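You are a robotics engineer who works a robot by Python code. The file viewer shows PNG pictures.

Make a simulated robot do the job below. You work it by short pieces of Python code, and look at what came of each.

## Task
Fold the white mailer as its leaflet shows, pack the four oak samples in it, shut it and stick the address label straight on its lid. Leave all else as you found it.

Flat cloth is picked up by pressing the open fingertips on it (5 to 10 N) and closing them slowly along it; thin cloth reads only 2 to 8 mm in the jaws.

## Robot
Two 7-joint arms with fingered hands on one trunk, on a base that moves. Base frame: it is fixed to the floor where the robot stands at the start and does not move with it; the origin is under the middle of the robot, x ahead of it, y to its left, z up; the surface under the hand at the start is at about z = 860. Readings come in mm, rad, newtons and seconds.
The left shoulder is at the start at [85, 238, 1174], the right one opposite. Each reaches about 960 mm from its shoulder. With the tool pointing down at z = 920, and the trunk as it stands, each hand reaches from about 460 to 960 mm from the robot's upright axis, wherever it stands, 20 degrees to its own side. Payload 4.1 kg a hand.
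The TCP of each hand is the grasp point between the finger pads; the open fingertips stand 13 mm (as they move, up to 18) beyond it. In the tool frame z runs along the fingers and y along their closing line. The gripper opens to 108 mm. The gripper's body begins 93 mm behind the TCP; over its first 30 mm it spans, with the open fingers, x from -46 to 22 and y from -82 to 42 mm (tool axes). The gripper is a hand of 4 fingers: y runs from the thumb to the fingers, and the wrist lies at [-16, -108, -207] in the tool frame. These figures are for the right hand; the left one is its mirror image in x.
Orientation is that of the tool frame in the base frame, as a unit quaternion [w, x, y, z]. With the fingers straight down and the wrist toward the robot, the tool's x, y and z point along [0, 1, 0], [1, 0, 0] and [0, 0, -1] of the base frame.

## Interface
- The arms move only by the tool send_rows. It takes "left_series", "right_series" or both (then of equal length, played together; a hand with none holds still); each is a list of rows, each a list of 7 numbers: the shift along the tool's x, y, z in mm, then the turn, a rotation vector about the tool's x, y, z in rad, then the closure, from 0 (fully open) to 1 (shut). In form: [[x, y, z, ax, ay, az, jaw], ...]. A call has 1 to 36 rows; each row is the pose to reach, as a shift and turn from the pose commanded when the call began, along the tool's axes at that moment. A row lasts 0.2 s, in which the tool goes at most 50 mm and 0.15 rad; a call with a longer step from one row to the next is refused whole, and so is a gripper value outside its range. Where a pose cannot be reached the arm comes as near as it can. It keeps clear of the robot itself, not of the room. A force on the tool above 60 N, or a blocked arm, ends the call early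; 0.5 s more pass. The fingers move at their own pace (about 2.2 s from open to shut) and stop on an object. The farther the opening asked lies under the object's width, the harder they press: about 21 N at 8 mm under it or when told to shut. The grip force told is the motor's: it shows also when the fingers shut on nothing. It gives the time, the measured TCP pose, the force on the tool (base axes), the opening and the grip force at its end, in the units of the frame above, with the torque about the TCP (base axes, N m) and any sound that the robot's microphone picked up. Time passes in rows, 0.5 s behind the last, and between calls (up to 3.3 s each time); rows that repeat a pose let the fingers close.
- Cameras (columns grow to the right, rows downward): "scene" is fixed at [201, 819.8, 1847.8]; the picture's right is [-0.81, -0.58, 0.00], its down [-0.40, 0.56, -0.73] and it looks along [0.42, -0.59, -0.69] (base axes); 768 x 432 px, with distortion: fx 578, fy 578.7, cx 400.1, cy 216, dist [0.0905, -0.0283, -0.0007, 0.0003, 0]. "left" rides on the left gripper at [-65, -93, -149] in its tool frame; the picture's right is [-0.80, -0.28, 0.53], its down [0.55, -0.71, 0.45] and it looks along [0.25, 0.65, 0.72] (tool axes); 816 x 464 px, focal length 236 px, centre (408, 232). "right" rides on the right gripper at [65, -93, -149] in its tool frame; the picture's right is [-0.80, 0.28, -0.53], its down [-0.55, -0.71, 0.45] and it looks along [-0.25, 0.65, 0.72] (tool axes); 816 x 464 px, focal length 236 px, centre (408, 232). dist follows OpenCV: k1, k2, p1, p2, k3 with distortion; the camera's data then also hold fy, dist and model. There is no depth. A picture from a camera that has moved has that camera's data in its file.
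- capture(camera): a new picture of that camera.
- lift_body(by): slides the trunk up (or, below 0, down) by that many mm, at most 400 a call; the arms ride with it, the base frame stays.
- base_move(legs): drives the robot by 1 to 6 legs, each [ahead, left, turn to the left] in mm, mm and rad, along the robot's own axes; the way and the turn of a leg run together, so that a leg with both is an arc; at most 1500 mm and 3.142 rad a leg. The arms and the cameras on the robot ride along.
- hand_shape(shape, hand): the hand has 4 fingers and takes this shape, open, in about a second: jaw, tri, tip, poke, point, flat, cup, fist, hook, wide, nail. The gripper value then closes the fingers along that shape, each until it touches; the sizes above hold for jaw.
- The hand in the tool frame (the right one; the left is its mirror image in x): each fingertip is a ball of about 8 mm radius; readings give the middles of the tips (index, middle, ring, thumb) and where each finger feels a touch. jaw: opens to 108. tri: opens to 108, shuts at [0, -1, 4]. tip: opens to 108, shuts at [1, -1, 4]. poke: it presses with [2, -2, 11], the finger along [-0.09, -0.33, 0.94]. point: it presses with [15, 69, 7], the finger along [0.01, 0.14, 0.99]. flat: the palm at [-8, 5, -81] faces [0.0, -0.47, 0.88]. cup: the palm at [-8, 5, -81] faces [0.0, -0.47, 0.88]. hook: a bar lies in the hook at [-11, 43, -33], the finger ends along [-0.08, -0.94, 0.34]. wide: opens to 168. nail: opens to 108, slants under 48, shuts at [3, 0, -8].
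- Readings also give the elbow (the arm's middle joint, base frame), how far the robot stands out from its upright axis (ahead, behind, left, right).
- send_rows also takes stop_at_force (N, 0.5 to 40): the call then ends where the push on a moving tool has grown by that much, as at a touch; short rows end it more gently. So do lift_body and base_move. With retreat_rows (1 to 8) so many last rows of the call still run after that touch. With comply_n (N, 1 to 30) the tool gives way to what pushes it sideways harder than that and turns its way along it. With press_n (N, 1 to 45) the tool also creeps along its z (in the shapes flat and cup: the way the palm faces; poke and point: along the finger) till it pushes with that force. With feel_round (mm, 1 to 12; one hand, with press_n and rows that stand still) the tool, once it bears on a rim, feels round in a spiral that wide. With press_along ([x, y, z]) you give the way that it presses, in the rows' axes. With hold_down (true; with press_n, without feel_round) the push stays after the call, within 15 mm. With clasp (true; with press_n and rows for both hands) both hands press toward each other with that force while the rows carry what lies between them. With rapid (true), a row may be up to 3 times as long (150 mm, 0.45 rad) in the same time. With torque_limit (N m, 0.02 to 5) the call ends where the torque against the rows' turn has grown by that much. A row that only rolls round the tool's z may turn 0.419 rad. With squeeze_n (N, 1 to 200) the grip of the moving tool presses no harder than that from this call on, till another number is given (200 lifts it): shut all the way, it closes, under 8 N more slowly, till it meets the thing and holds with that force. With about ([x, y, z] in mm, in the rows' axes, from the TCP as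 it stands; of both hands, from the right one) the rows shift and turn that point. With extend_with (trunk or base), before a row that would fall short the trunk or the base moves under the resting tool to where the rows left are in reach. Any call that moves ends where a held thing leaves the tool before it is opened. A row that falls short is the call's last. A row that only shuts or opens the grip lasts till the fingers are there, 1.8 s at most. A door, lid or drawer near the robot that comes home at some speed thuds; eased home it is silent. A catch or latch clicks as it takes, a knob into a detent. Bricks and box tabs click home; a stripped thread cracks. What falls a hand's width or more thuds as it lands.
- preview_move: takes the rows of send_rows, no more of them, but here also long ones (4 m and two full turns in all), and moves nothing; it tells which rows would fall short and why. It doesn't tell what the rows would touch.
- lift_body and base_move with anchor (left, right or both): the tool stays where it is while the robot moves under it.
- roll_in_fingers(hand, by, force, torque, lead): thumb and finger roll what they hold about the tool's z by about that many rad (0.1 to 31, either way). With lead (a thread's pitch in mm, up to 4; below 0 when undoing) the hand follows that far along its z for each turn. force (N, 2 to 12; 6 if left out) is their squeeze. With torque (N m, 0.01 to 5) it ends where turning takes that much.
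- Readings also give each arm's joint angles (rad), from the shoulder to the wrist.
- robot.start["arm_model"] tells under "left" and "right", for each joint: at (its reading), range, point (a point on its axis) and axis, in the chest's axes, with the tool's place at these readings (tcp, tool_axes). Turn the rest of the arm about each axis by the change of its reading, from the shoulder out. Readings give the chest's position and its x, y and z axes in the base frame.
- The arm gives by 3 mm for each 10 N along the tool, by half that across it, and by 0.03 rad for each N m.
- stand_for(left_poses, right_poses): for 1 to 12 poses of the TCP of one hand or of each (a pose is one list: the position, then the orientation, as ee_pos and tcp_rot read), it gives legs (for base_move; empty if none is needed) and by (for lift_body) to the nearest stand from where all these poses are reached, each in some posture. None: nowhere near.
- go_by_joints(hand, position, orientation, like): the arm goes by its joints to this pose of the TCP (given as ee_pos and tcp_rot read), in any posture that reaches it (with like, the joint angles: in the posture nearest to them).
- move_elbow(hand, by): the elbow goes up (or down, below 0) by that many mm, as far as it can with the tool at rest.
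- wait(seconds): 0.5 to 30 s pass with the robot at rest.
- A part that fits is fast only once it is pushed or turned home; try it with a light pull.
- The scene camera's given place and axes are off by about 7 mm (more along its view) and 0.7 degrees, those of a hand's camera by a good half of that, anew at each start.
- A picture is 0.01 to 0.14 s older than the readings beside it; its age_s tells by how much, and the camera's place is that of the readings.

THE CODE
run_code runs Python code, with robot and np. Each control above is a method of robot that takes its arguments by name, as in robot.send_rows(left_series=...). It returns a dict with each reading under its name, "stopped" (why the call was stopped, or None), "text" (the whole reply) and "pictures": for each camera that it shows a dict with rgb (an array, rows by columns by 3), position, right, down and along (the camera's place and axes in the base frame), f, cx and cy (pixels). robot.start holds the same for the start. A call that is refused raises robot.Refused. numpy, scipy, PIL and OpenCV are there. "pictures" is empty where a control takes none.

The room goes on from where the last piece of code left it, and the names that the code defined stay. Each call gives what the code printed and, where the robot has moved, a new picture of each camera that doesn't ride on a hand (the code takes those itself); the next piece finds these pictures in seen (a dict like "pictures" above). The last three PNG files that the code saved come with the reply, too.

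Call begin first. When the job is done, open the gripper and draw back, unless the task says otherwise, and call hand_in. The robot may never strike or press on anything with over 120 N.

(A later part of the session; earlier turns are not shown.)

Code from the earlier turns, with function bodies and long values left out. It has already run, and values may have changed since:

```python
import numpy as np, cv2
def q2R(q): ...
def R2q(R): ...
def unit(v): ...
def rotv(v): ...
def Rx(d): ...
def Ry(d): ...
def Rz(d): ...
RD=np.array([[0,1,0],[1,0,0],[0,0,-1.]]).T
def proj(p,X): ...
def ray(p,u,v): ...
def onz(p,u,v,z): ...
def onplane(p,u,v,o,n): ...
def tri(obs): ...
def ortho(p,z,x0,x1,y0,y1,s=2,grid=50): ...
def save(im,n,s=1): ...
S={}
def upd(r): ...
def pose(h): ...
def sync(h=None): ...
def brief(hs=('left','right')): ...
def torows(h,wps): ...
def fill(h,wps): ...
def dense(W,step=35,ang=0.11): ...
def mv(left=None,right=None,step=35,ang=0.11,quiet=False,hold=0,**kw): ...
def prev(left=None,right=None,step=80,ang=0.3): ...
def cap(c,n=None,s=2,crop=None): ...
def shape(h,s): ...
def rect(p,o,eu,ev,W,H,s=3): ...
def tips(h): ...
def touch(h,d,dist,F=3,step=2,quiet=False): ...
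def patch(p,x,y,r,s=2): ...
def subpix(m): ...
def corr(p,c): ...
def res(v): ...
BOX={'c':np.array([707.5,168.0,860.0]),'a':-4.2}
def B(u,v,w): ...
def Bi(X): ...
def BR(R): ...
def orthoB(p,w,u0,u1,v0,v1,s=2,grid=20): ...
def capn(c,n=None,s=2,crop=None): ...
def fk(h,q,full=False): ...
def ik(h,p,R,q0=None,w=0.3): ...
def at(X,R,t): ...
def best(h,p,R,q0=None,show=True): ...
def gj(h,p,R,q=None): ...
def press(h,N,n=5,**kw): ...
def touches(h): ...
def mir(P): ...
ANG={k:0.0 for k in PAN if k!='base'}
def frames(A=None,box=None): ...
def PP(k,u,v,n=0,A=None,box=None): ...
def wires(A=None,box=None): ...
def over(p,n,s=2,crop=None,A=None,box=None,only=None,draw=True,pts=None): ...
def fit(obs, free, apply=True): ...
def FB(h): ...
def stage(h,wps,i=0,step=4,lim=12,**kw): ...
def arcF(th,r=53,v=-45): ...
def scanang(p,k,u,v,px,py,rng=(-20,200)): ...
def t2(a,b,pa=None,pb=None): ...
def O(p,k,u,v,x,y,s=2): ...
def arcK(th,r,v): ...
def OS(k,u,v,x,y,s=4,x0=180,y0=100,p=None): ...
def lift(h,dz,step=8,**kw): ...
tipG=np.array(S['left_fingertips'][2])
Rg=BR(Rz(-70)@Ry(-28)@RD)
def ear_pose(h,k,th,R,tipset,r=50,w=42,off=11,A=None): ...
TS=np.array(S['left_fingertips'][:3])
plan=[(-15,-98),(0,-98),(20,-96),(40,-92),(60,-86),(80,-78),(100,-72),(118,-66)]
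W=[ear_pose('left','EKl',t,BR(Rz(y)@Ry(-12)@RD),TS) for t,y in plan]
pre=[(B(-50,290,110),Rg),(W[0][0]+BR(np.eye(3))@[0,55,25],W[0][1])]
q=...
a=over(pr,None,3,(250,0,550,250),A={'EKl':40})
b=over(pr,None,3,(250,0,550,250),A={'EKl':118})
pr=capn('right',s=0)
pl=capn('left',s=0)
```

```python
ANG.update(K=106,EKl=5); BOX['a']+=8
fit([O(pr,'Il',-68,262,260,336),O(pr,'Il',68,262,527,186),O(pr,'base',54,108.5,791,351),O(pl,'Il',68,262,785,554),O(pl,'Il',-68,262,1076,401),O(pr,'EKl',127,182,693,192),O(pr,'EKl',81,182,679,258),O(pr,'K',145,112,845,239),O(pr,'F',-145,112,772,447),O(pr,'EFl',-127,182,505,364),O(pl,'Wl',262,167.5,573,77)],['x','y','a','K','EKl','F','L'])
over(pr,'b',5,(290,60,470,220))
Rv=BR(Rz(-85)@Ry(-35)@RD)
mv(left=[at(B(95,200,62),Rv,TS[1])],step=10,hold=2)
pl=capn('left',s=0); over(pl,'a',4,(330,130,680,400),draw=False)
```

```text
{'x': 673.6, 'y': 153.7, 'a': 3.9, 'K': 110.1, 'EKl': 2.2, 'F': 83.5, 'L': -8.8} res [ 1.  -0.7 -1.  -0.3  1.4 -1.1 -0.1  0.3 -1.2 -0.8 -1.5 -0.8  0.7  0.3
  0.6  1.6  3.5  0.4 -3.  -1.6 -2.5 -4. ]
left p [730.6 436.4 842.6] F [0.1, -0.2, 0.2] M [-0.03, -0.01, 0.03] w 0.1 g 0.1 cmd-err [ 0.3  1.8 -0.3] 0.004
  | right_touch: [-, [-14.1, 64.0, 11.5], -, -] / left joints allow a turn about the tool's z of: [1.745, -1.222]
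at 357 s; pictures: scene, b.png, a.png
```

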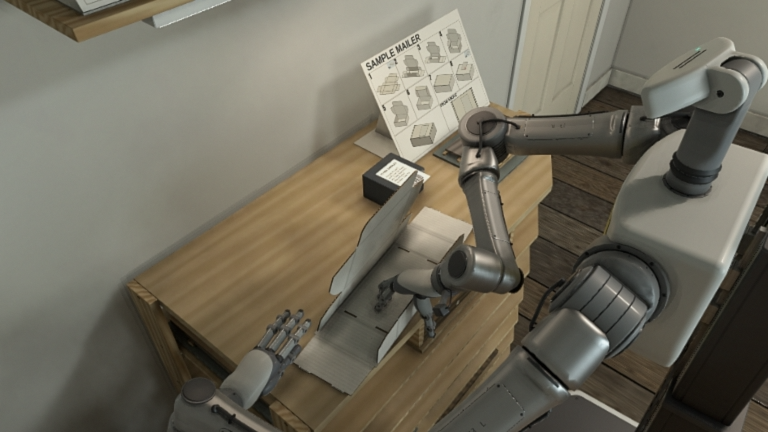

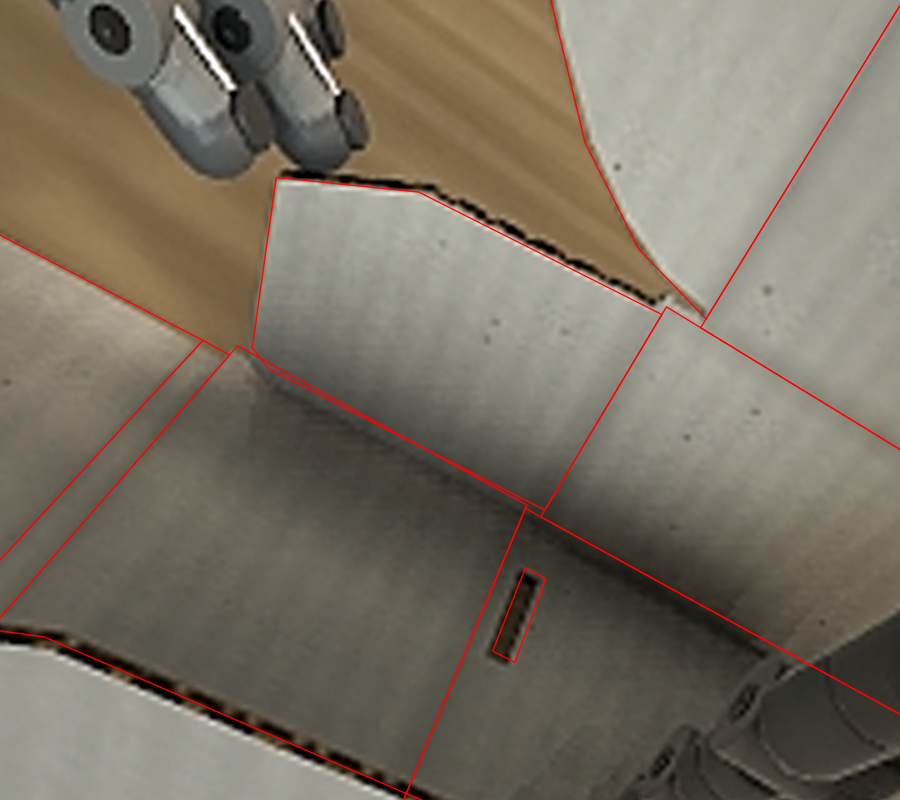

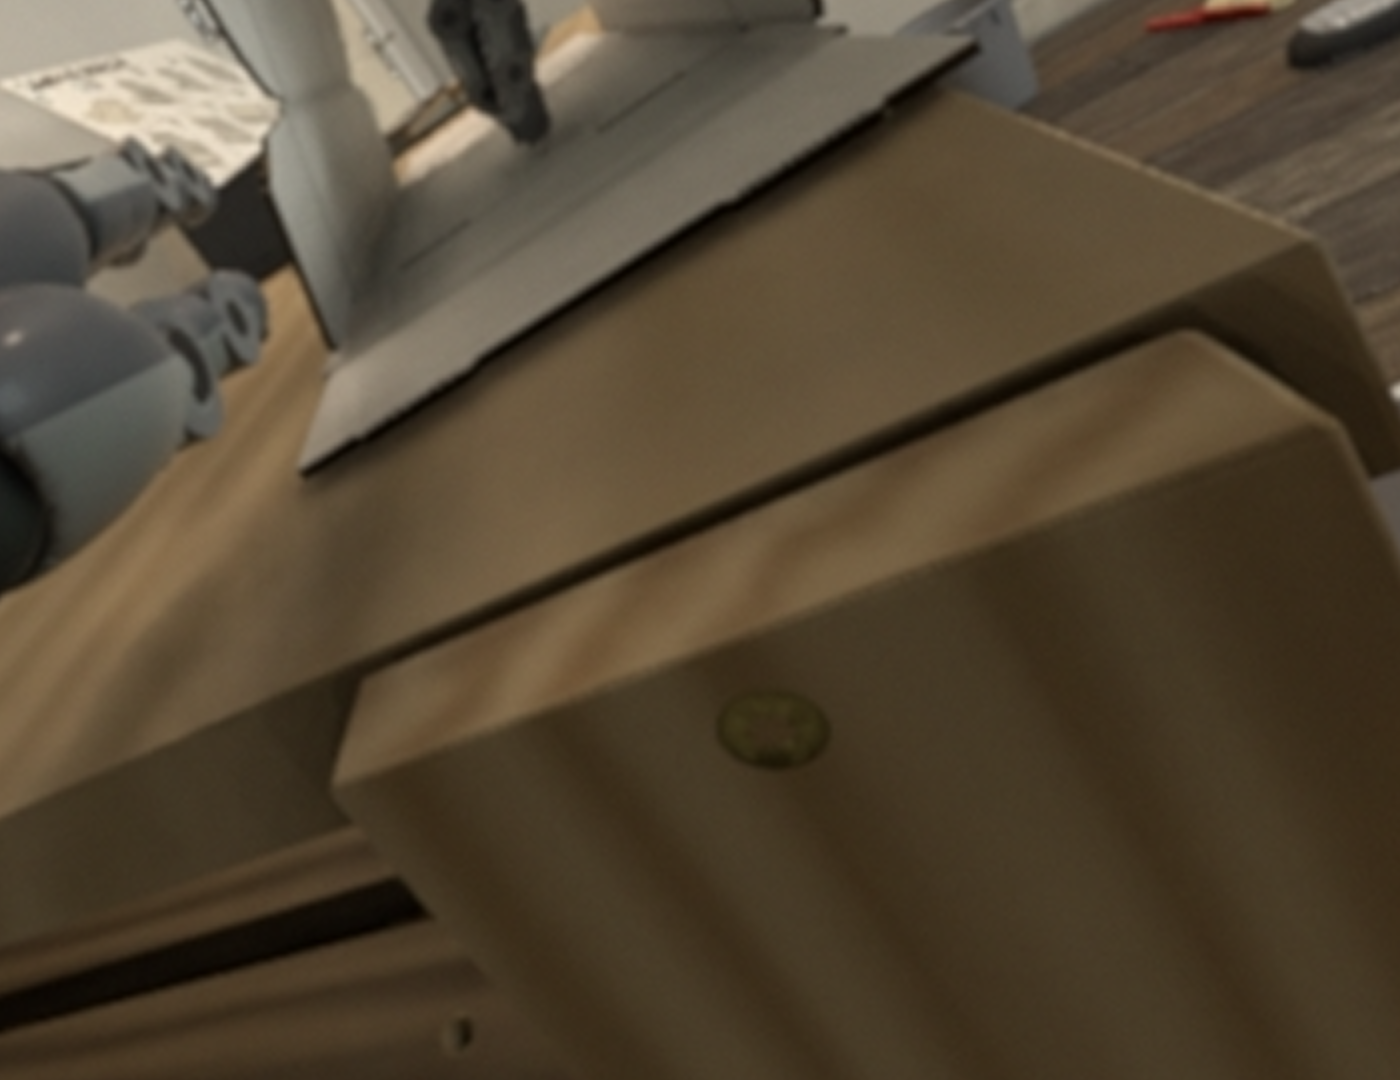

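```python
Rg=BR(Rz(-70)@Ry(-28)@RD)
W=[at(B(90,225,150),BR(Rz(-80)@Ry(-30)@RD),tipG),at(B(-15,220,155),Rg,tipG),at(B(-15,140,155),Rg,tipG)]
r=prev(left=W+[at(arcK(70,160,140),Rg,tipG)])
mv(left=W,step=18,hold=1,quiet=True)
mv(left=[at(arcK(t,160,135),Rg,tipG) for t in (110,95,82,70)],step=6,hold=4); print(touches('left'))
mv(left=[at(arcK(t,160,140),Rg,tipG) for t in (85,100)],step=5,hold=2)
pl=capn('left',s=0); pr=capn('right',s=0); over(pr,'a',A={'K':78}); over(pl,'b',A={'K':78})
```

```text
every row is in reach
left fingertips at the last pose, as now bent (base frame): [[749.0, 284.0, 1012.0], [777.0, 283.0, 1013.0], [794.0, 303.0, 1013.0], [730.0, 326.0, 993.0]]
left p [728.5 357.4 939.5] F [-0.2, -0.3, 0.5] M [0.01, -0.02, -0.06] w 0.1 g 0.1 cmd-err [-0.3 -0.9  2. ] 0.003
  | left_touch: [-, -, [41.3, 106.2, -21.6], -] / right_touch: [-, [-13.9, 63.6, 13.3], -, -] / left joints allow a turn about the tool's z of: [2.618, -0.524]
[None, None, [136.2, 135.2, 148.7], None]
left p [644.8 357.  948.3] F [-0.9, 0.8, 0.7] M [0.02, 0.01, -0.01] w 0.1 g 0.1 cmd-err [ 0.7 -1.2  0.4] 0.004
  | right_touch: [-, [-13.4, 63.5, 12.5], -, -] / left joints allow a turn about the tool's z of: [2.793, -0.698]
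at 371 s; pictures: scene, a.png, b.png
```

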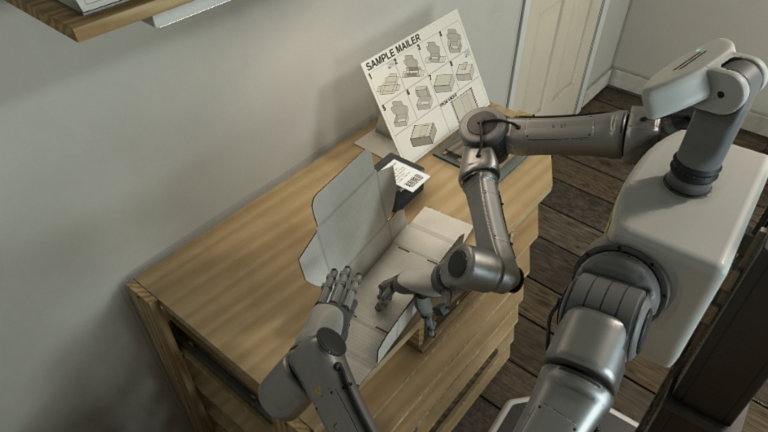

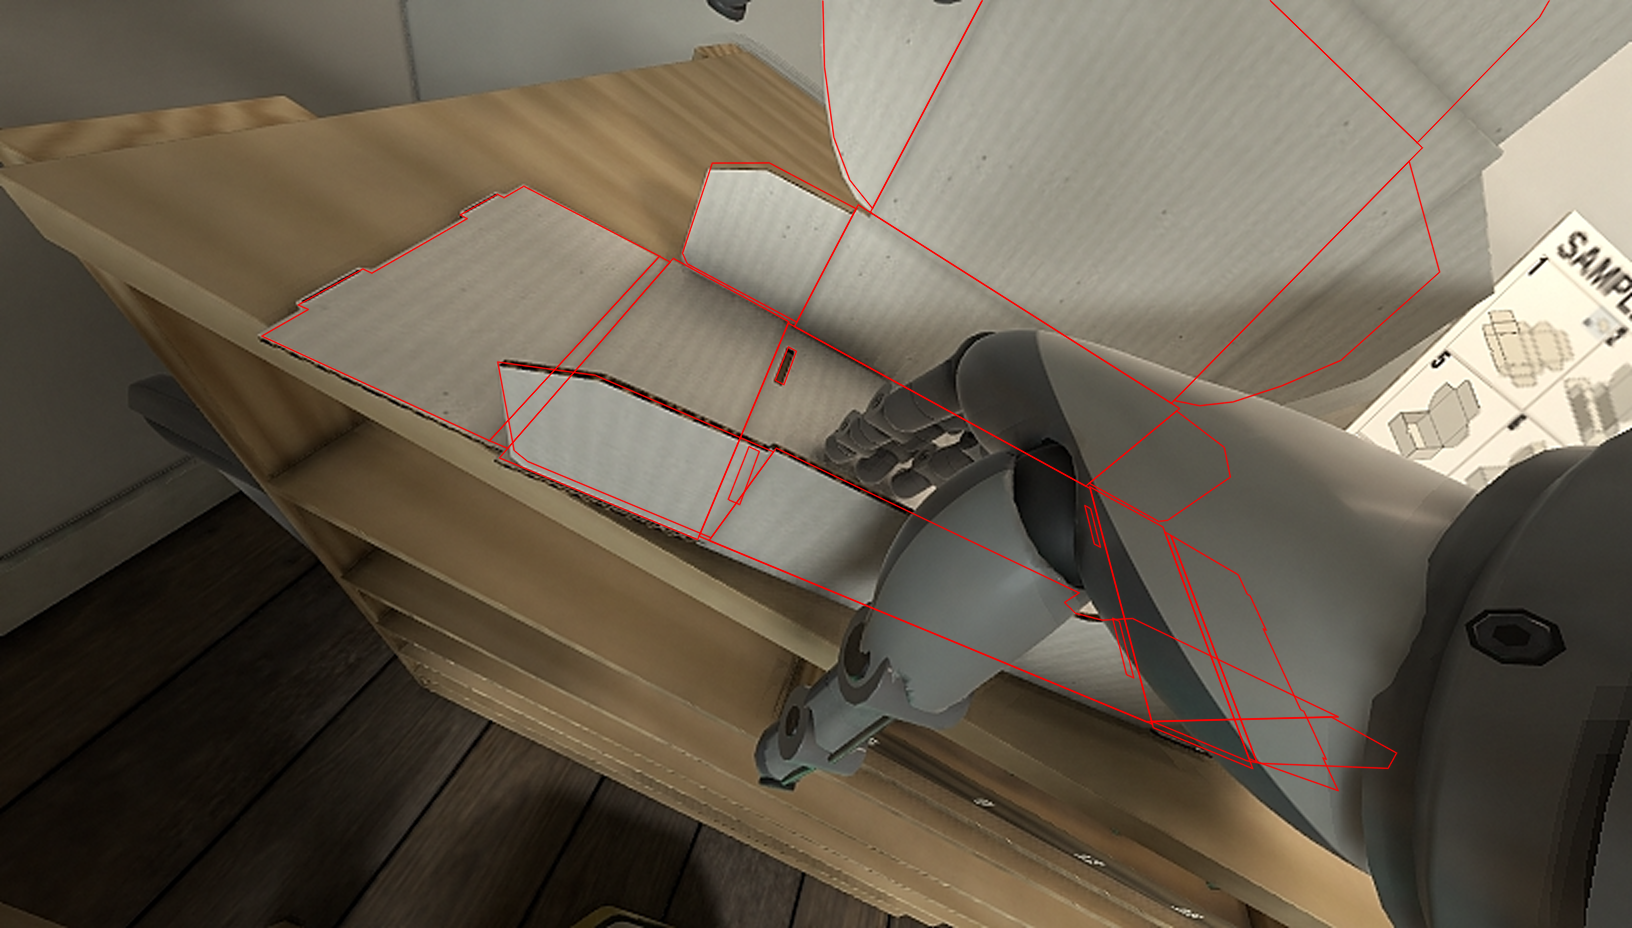

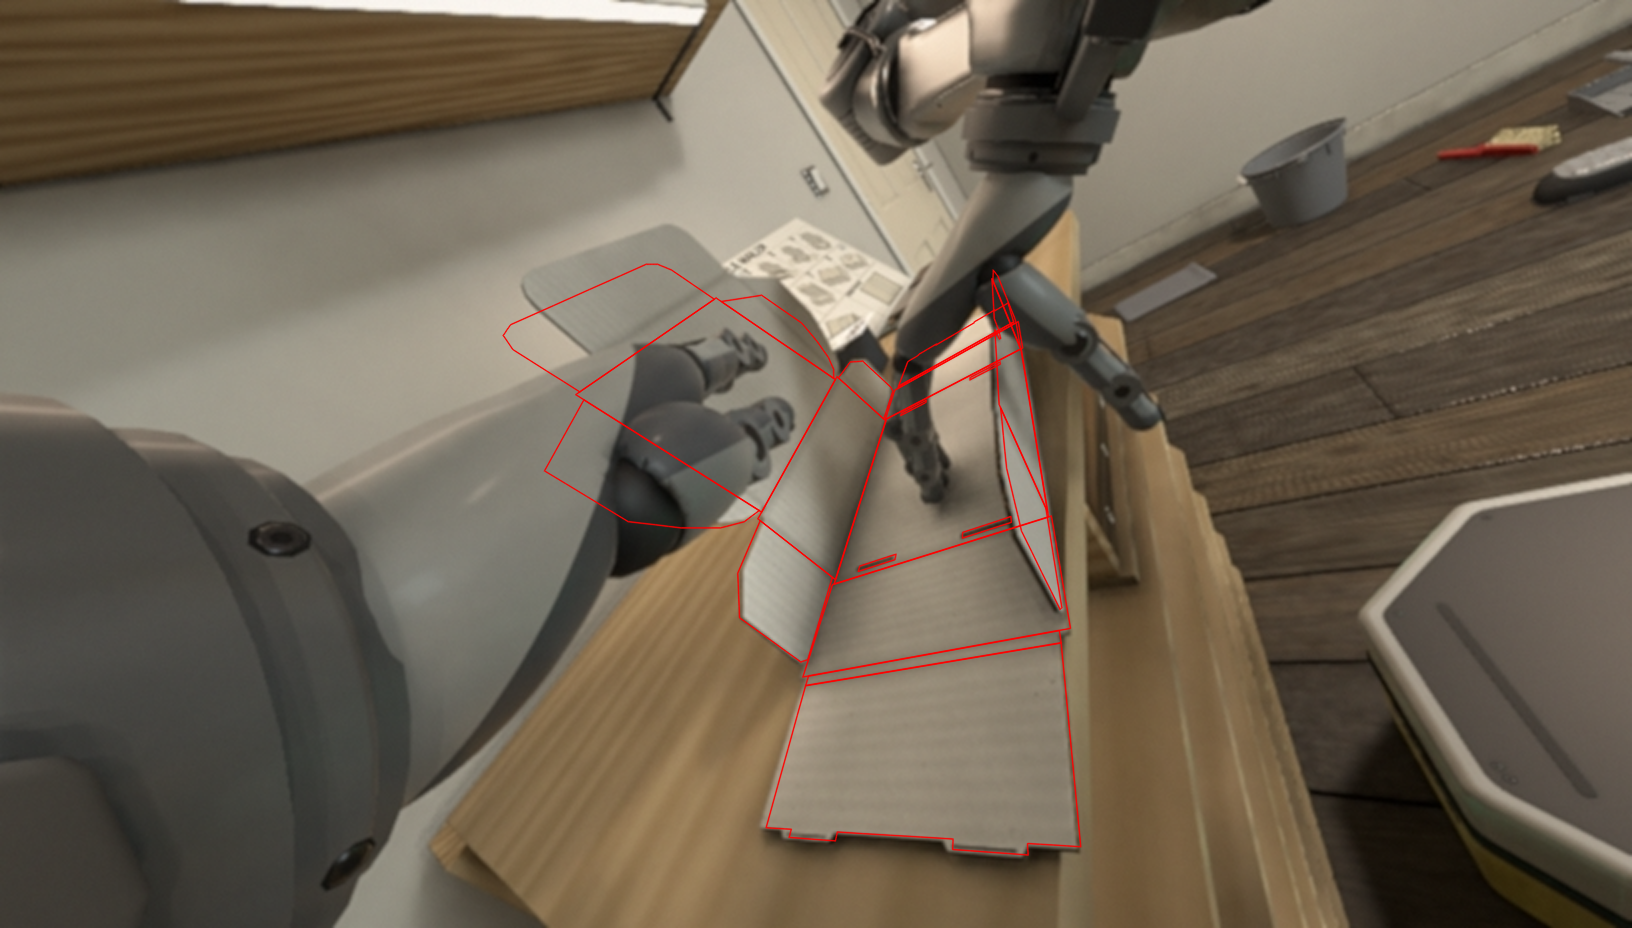

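```python
ANG.update(K=80,L=-1)
def toolgrid(p,h,x,y0=-130,y1=140,z0=-220,z1=30,s=4):
    P,R=pose(h); yy,zz=np.meshgrid(y0+np.arange((y1-y0)*s)/s,z0+np.arange((z1-z0)*s)/s)
    X=P+np.stack([np.full(yy.size,x),yy.ravel(),zz.ravel()],-1)@R.T
    uv=proj(p,X).astype(np.float32); im=cv2.remap(p['rgb'],uv[:,0].reshape(yy.shape),uv[:,1].reshape(yy.shape),cv2.INTER_CUBIC)
    im=np.clip((im/255.)**0.7*255,0,255).astype(np.uint8)
    for y in range(-120,y1,20):
        cv2.putText(im,str(y),((y-y0)*s,12),0,0.45,(255,0,0),1)
        for z in range(-200,z1,20): cv2.drawMarker(im,((y-y0)*s,(z-z0)*s),(255,0,0),cv2.MARKER_CROSS,7,1)
    for z in range(-200,z1,20): cv2.putText(im,str(z),(0,(z-z0)*s),0,0.45,(255,0,0),1)
    return im
mv(left=[at(B(0,210,130),BR(Rz(-80)@Ry(-25)@RD),tipG)],step=20,quiet=True,hold=2)
pl=capn('left',s=0); save(toolgrid(pl,'right',10),'a'); print(S['right_fingertips'])
```

```text
[[9.5, 61.2, 3.4], [-10.2, 62.3, 3.8], [-28.2, 61.7, 0.7], [-7.3, -61.3, 2.0]]
at 373 s; pictures: scene, a.png
```

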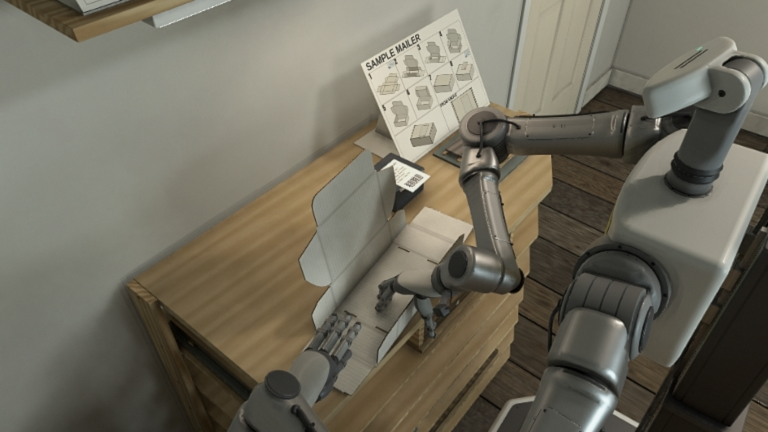

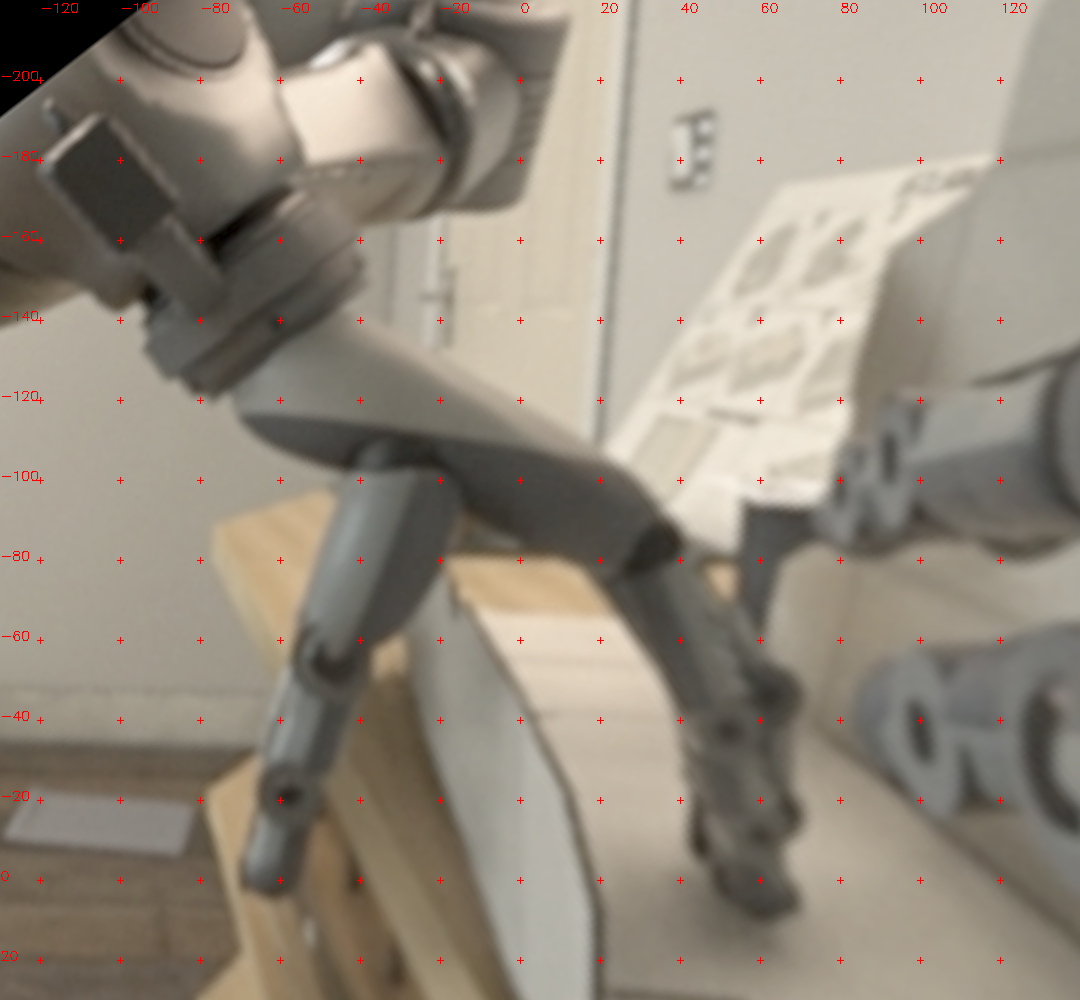

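```python
lift('right',15); lift('right',70,step=20)
RH=BR(Ry(10)@RD@Ry(5)); tipM=np.array([-10,62.3,3.8])
prev(right=[at(B(56,35,90),RH,tipM),at(B(56,35,11),RH,tipM)])
mv(right=[at(B(56,35,90),RH,tipM)],step=20,quiet=True)
mv(right=[at(B(56,35,30),RH,tipM)],step=12,quiet=True,hold=1)
mv(right=[at(B(60,35,17),RH,tipM)],step=4,hold=1); print(touches('right'))
press('right',15,7,hold_down=True,press_along=list(map(float,RH.T@[0,0,-1]))); print(touches('right'),np.round(Bi(tips('right')),1))
pl=capn('left',s=0); over(pl,'a')
```

```text
every row is in reach
right fingertips at the last pose, as now bent (base frame): [[725.0, 212.0, 872.0], [727.0, 193.0, 871.0], [729.0, 175.0, 873.0], [606.0, 188.0, 894.0]]
right p [669.8 198.8 892.6] F [-0.5, 0.4, 0.1] M [0.03, -0.02, 0.01] w 102.7 g 0.0 cmd-err [ 0.2 -0.6 -0.2] 0.005
  | right_touch: [-, [-9.6, 77.8, -44.9], -, -] / right joints allow a turn about the tool's z of: [1.396, -1.222]
[None, [83.4, 31.9, 62.7], None, None]
right p [670.6 199.5 884.8] F [-1.9, -2.4, 15.2] M [-0.19, -0.83, -0.1] w 102.2 g 0.0 cmd-err [0. 0. 0.] 0.0
  | right_touch: [-, [-14.7, 61.6, 11.8], -, -] / right joints allow a turn about the tool's z of: [1.396, -1.222]
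[None, [59.4, 32.2, 3.4], None, None] [[ 60.4  55.5  13.9]
 [ 58.   36.   12.2]
 [ 60.8  17.7  13.2]
 [-61.   38.9  30.6]]
at 381 s; pictures: scene, a.png
```

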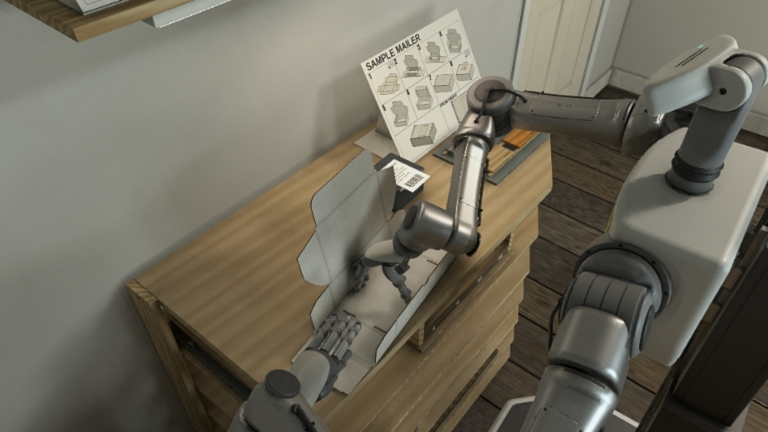

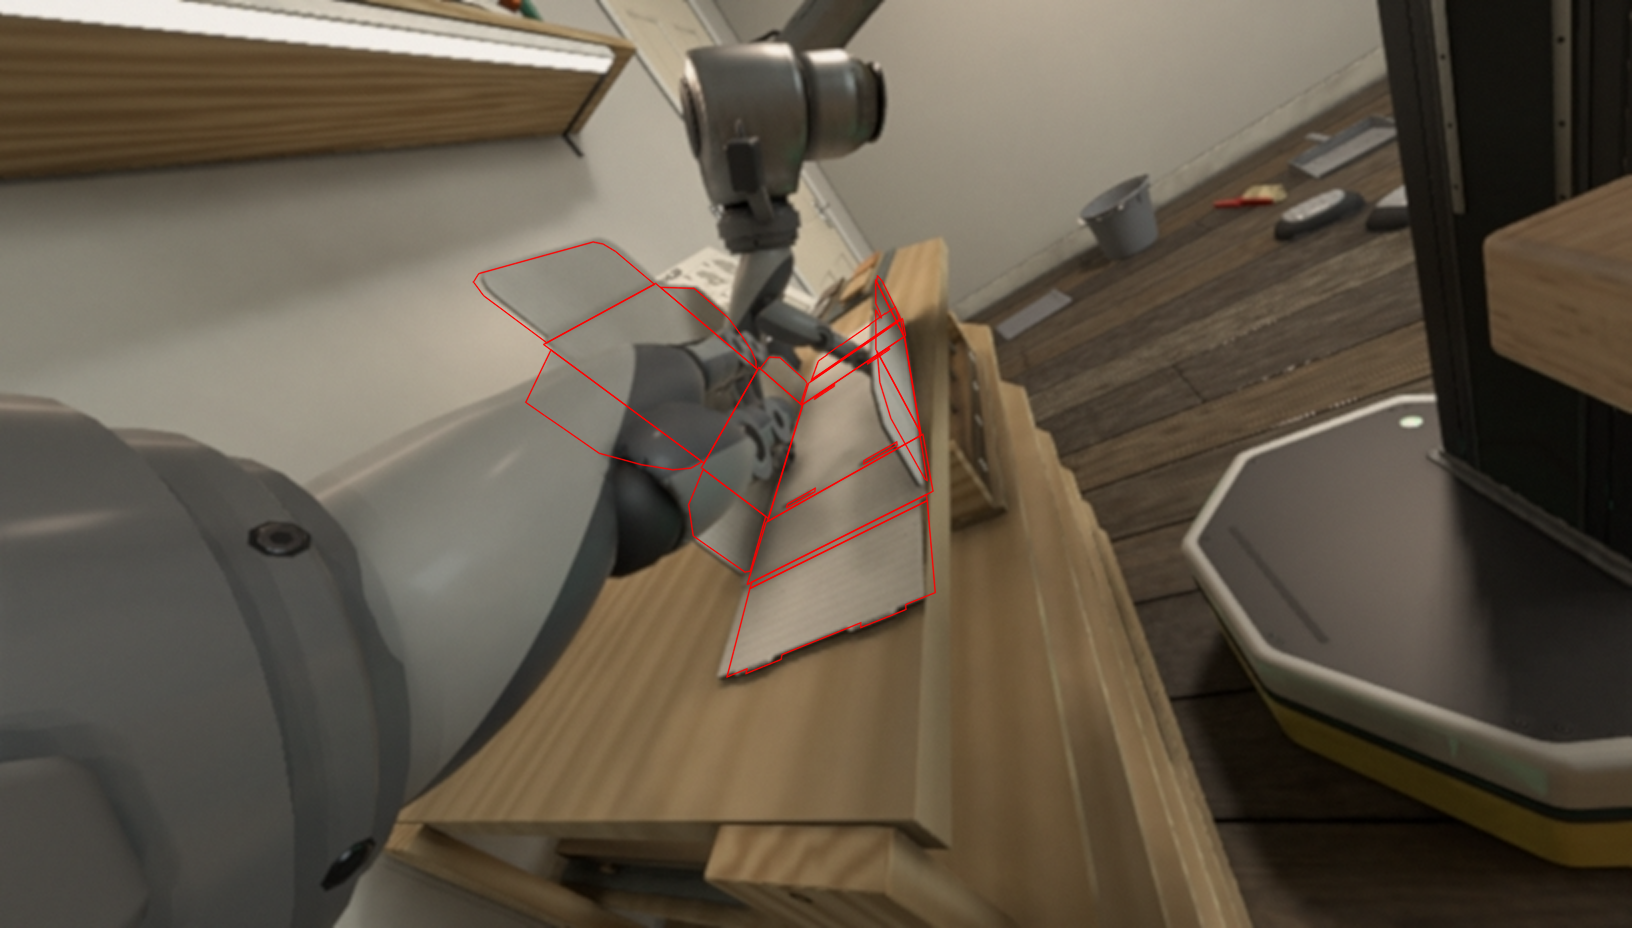

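```python
BOX['c']=B(2,0,0); BOX['a']-=0.5; ANG['K']=81
TS=np.array(S['left_fingertips'][:3])
plan=[(-15,-100),(0,-100),(15,-99),(30,-96),(45,-92),(60,-86),(80,-78),(100,-72),(118,-66)]
W=[ear_pose('left','EKl',t,BR(Rz(y)@Ry(-3)@RD),TS,r=55,w=24) for t,y in plan]
for p,R in W: print(np.round(Bi(p+np.array(S['left_fingertips'])@R.T)).tolist())
pre=[at(B(30,225,100),BR(Rz(-85)@Ry(-15)@RD),tipG),(W[0][0]+BR(np.eye(3))@[0,55,25],W[0][1])]
r=prev(left=pre+W)
if 'every row' in r['text']:
    mv(left=pre,step=25,quiet=True,hold=1); mv(left=W[:1],step=10,quiet=True,hold=1)
    stage('left',W[1:4],0,step=4,ang=0.05,lim=4.5)
pr=capn('right',s=0); over(pr,'a',A={'EKl':30})
```

```text
[[102.0, 162.0, 20.0], [124.0, 147.0, 15.0], [149.0, 153.0, 20.0], [110.0, 212.0, 22.0]]
[[88.0, 167.0, 22.0], [111.0, 151.0, 18.0], [136.0, 158.0, 23.0], [97.0, 217.0, 24.0]]
[[74.0, 168.0, 24.0], [96.0, 153.0, 20.0], [122.0, 160.0, 25.0], [81.0, 218.0, 26.0]]
[[59.0, 165.0, 27.0], [83.0, 151.0, 22.0], [108.0, 159.0, 27.0], [65.0, 216.0, 28.0]]
[[46.0, 160.0, 29.0], [70.0, 147.0, 24.0], [94.0, 157.0, 29.0], [47.0, 210.0, 31.0]]
[[31.0, 152.0, 31.0], [57.0, 142.0, 27.0], [80.0, 154.0, 32.0], [28.0, 202.0, 33.0]]
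[[9.0, 137.0, 35.0], [36.0, 131.0, 30.0], [57.0, 146.0, 35.0], [-1.0, 186.0, 36.0]]
[[-4.0, 117.0, 37.0], [23.0, 114.0, 32.0], [43.0, 131.0, 37.0], [-19.0, 165.0, 38.0]]
[[-4.0, 96.0, 36.0], [24.0, 96.0, 32.0], [41.0, 115.0, 37.0], [-24.0, 142.0, 38.0]]
every row is in reach
left fingertips at the last pose, as now bent (base frame): [[667.0, 250.0, 897.0], [694.0, 252.0, 892.0], [710.0, 271.0, 897.0], [643.0, 294.0, 898.0]]
tip [ 88.9 166.4  23.2] F [-0.1 -0.1  0.6] M [0.03, 0.02, 0.02] None 
tip [ 73.3 171.1  26.5] F [1.  0.3 0. ] M [-0.01, 0.03, 0.1] [[68.4, 161.7, 25.6], None, None, None] 
tip [ 57.7 165.6  26. ] F [1.3 0.  0.7] M [0.03, 0.02, 0.11] [[52.3, 158.4, 25.7], None, None, None]
at 391 s; pictures: scene, a.png
```

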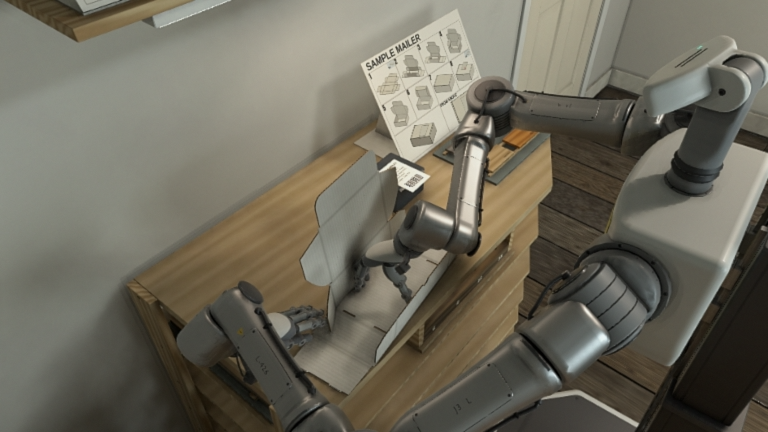

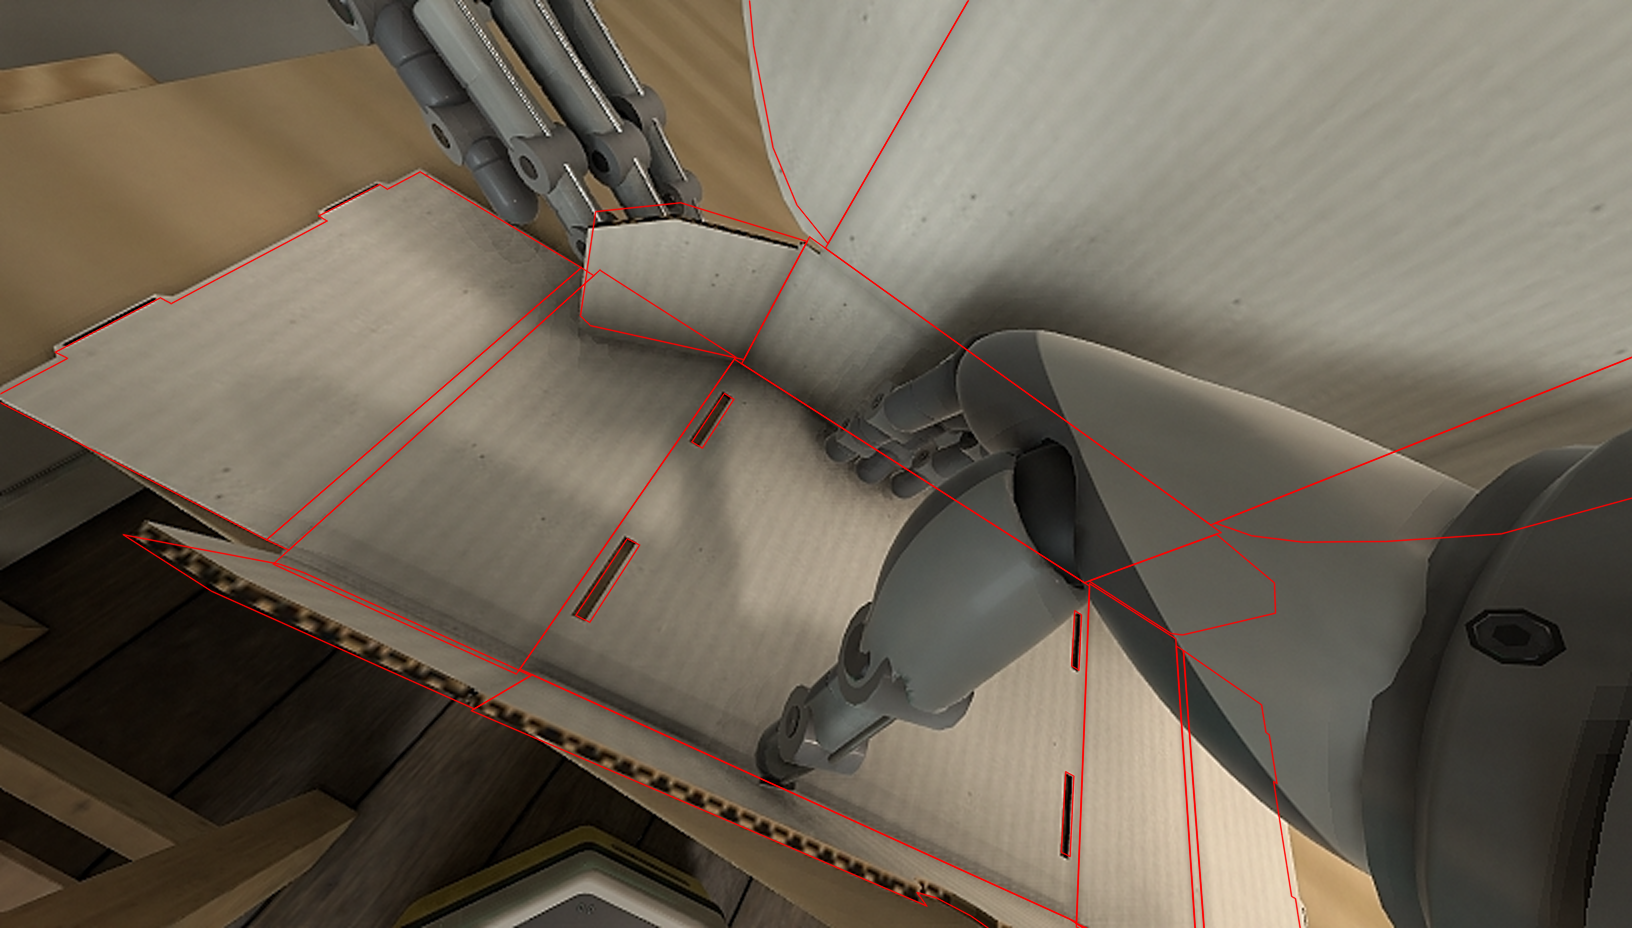

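```python
ok=stage('left',W[4:],1,step=5,ang=0.05,lim=4.5)
pr=capn('right',s=0); a=over(pr,None,3,(200,0,550,280),A={'EKl':118,'K':83})
if ok:
    upd(robot.wait(seconds=1))
    mv(left=W[6:8][::-1]+[(W[6][0]+BR(np.eye(3))@[0,45,15],W[6][1])],step=5,ang=0.05,hold=3)
pr=capn('right',s=0); b=over(pr,None,3,(200,0,550,280),A={'EKl':88,'K':83}); save(a,'a'); save(b,'b')
pl=capn('left',s=0); over(pl,'c',A={'EKl':88,'K':83})
```

```text
tip [ 68.9 147.   23.9] F [ 0.2 -0.   0.3] M [-0.01, 0.02, 0.1] [[39.8, 153.5, 26.6], None, None, None] 
tip [ 55.  143.6  26.4] F [0.3 0.9 0.2] M [-0.01, 0.03, 0.01] [[24.8, 147.2, 28.3], None, None, None] 
tip [ 34.4 130.7  31.8] F [ 0.7 -0.2 -0.1] M [-0.02, 0.01, 0.1] [None, [33.7, 121.2, 28.9], None, None] 
tip [ 22.7 113.9  31.9] F [ 0.4  1.  -0.9] M [-0.03, -0.03, 0.02] [None, [21.9, 104.8, 32.7], None, None] 
tip [21.8 94.7 38.8] F [-0.8  0.3  0. ] M [-0.02, -0.06, -0.04] [None, [30.7, 88.4, 37.3], None, None] 
left p [658.4 439.  877.4] F [0.4, 0.9, -0.3] M [-0.02, 0.01, 0.0] w 103.7 g 0.1 cmd-err [ 1.3 -0.8  1.1] 0.005
  | right_touch: [-, [-13.6, 64.1, 11.8], -, -] / left joints allow a turn about the tool's z of: [2.618, -3.142]
at 408 s; pictures: scene, a.png, b.png, c.png
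```

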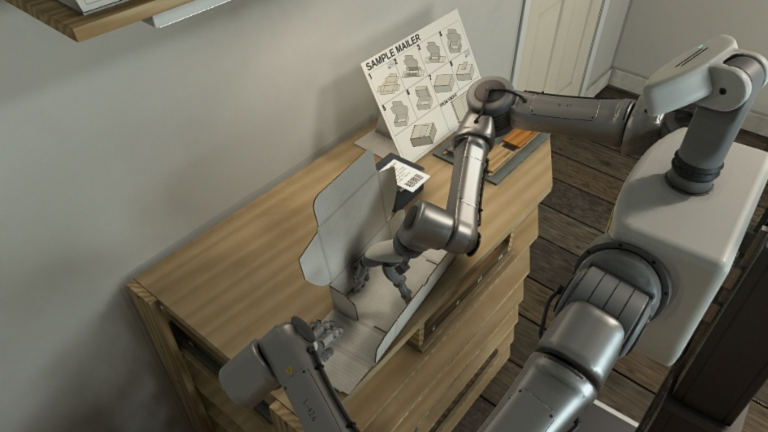

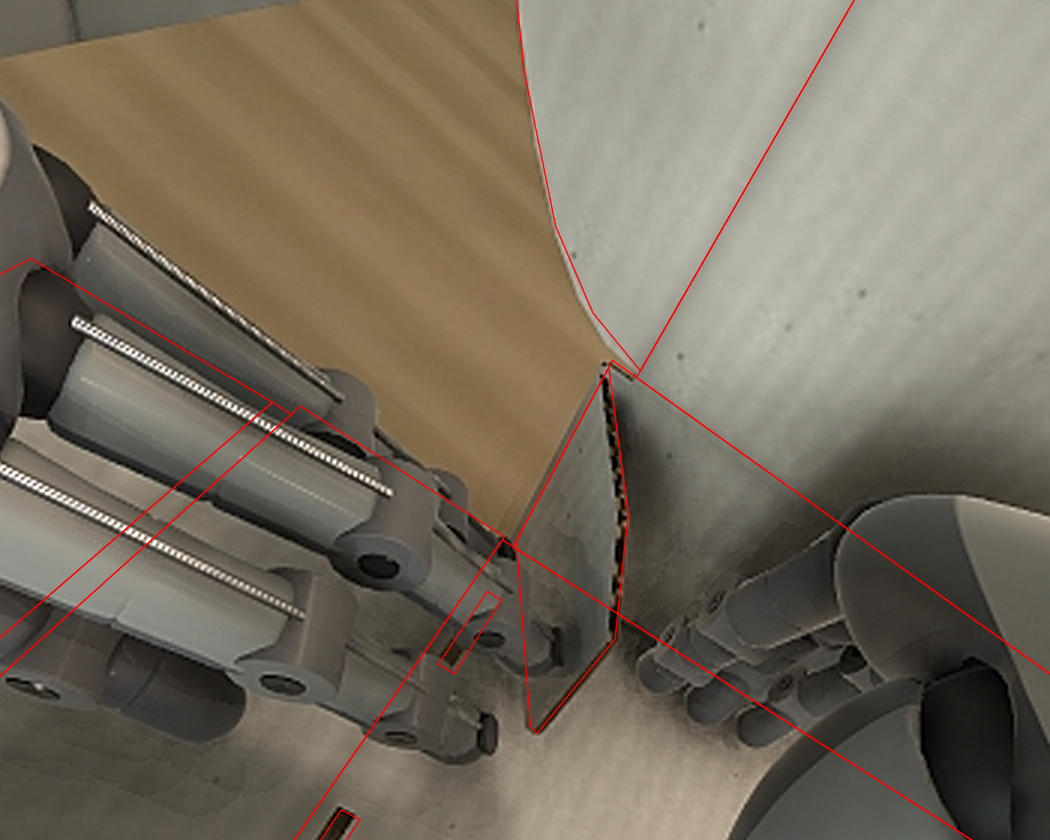

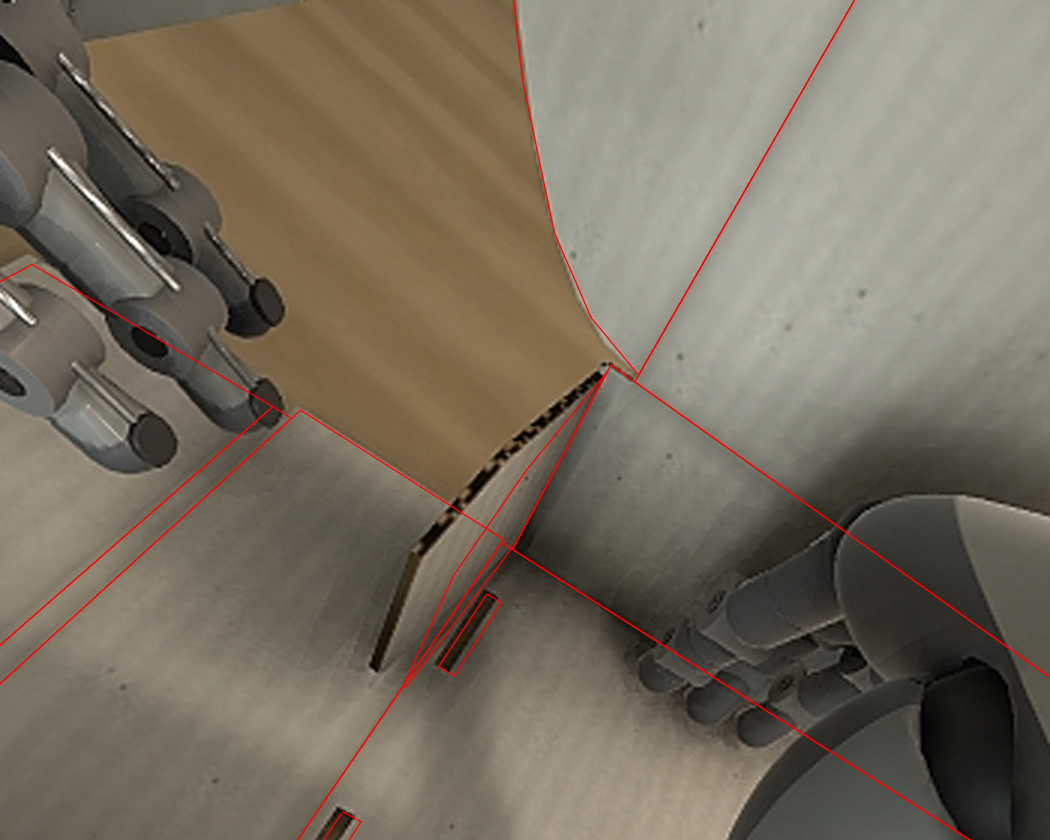

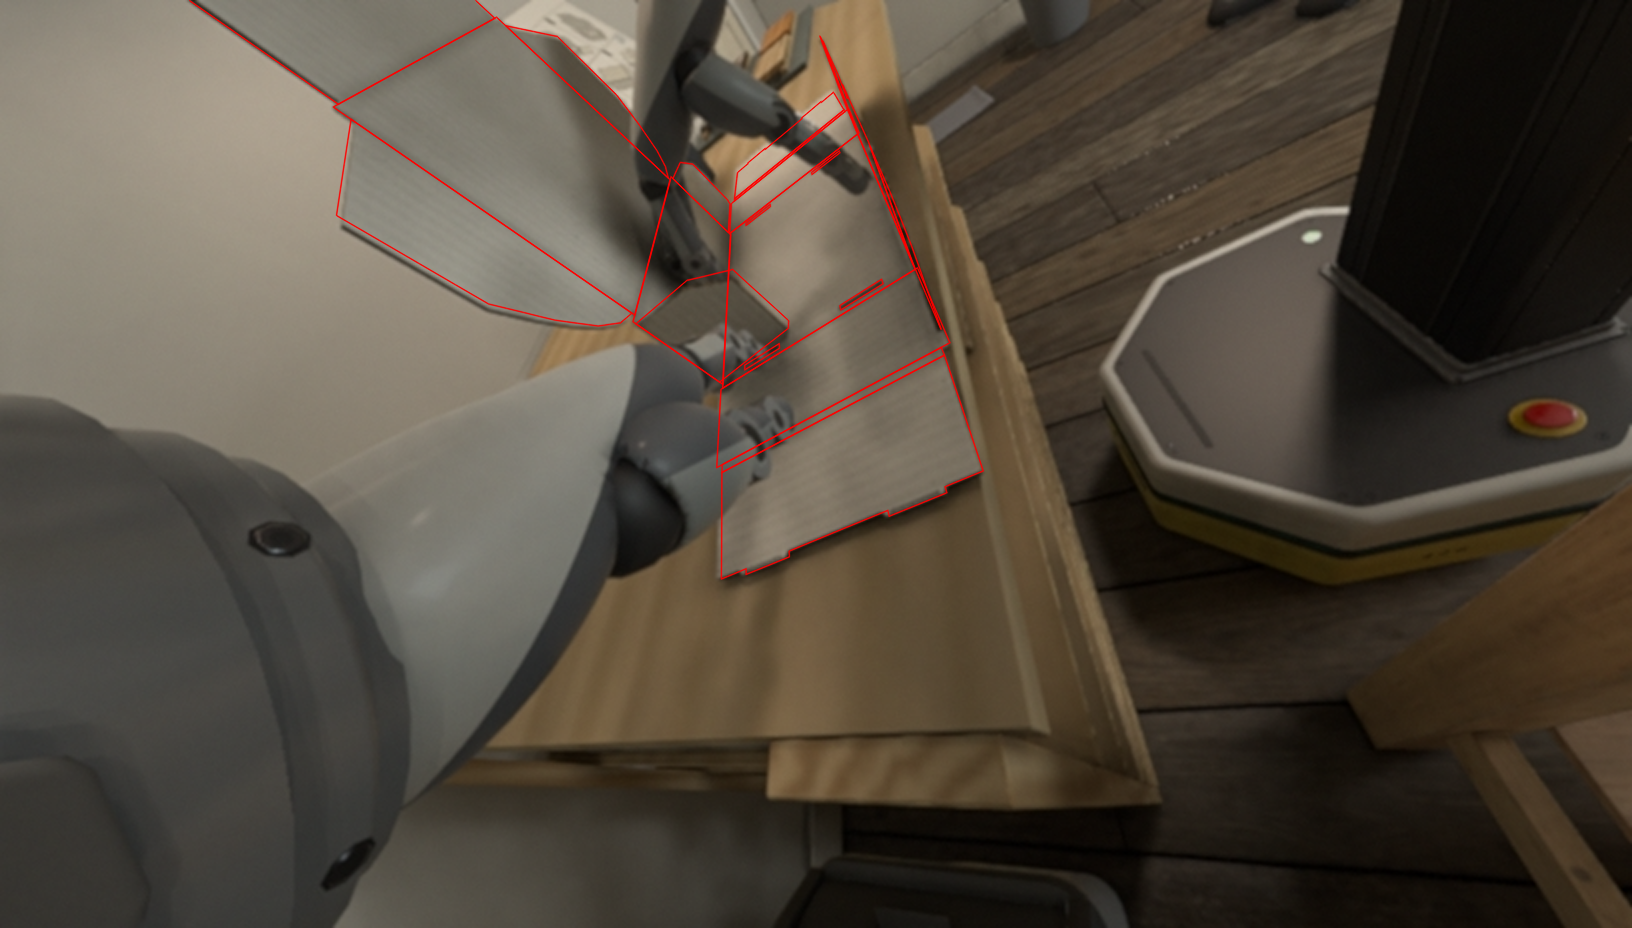

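```python
ANG.update(K=83,EKl=80,F=84.5)
plan=[(-18,-62),(0,-62),(15,-64),(30,-68),(45,-74),(60,-80),(80,-88),(100,-96),(119,-102)]
W=[ear_pose('left','EFl',t,BR(Rz(y)@Ry(-3)@RD),TS,r=54,w=21) for t,y in plan]
for p,R in W: print(np.round(Bi(p+np.array(S['left_fingertips'])@R.T)).tolist())
pre=[at(B(20,225,70),BR(Rz(-78)@Ry(-3)@RD),TS[1]),at(B(-120,225,70),W[0][1],TS[1])]
q=S['left_joint angles']
for p,R in pre+W[::2]: q=best('left',p,R,q0=q)
r=prev(left=pre+W); print(S['left_elbow'])
```

```text
[[-145.0, 138.0, 18.0], [-119.0, 141.0, 14.0], [-103.0, 160.0, 18.0], [-170.0, 182.0, 20.0]]
[[-129.0, 144.0, 20.0], [-103.0, 147.0, 15.0], [-87.0, 166.0, 20.0], [-154.0, 189.0, 21.0]]
[[-116.0, 147.0, 21.0], [-89.0, 149.0, 17.0], [-72.0, 168.0, 21.0], [-139.0, 192.0, 23.0]]
[[-102.0, 149.0, 23.0], [-75.0, 150.0, 18.0], [-57.0, 166.0, 23.0], [-122.0, 196.0, 24.0]]
[[-86.0, 151.0, 25.0], [-59.0, 149.0, 21.0], [-40.0, 164.0, 25.0], [-101.0, 200.0, 27.0]]
[[-68.0, 151.0, 28.0], [-42.0, 146.0, 23.0], [-21.0, 158.0, 28.0], [-78.0, 201.0, 29.0]]
[[-51.0, 143.0, 30.0], [-26.0, 134.0, 26.0], [-3.0, 143.0, 30.0], [-54.0, 193.0, 32.0]]
[[-43.0, 127.0, 31.0], [-19.0, 115.0, 26.0], [4.0, 121.0, 31.0], [-39.0, 178.0, 32.0]]
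[[-40.0, 109.0, 30.0], [-17.0, 94.0, 25.0], [7.0, 98.0, 30.0], [-30.0, 159.0, 31.0]]
left [ 0.01  1.28  0.12  1.86  1.92 -1.41 -1.03] err 0.0 0.0 margin 0.59 j 6 elbow [ 282.  607. 1079.] wrist [ 625.  605. 1104.]
left [-0.6   0.96  0.71  2.37  1.77 -1.43 -0.75] err 0.0 0.0 margin 0.15 j 4 elbow [  91.  554. 1023.] wrist [ 425.  573. 1104.]
left [-1.12  1.72  0.39  2.48  1.56 -0.31 -0.56] err 1.5 0.004 margin 0.03 j 4 elbow [ 198.  614. 1265.] wrist [ 433.  489. 1047.]
left [-0.57  1.2   0.28  2.43  1.57 -1.01 -0.63] err 0.0 0.0 margin 0.09 j 4 elbow [ 137.  593. 1076.] wrist [ 467.  501. 1051.]
left [-0.34  1.41  0.08  2.26  1.81 -0.96 -0.85] err 0.0 0.0 margin 0.26 j 4 elbow [ 213.  618. 1126.] wrist [ 534.  518. 1055.]
left [ 0.04  1.15  0.    2.05  1.8  -1.41 -0.99] err 0.0 0.0 margin 0.46 j 4 elbow [ 289.  590. 1032.] wrist [ 624.  516. 1060.]
left [ 0.34  1.2  -0.33  1.94  1.9  -1.41 -1.16] err 0.0 0.0 margin 0.57 j 4 elbow [ 365.  586. 1063.] wrist [ 691.  475. 1059.]
every row is in reach
left fingertips at the last pose, as now bent (base frame): [[629.0, 261.0, 890.0], [652.0, 247.0, 886.0], [677.0, 253.0, 890.0], [636.0, 310.0, 892.0]]
[302.0, 609.7, 1097.5]
at 408 s; pictures: scene
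```

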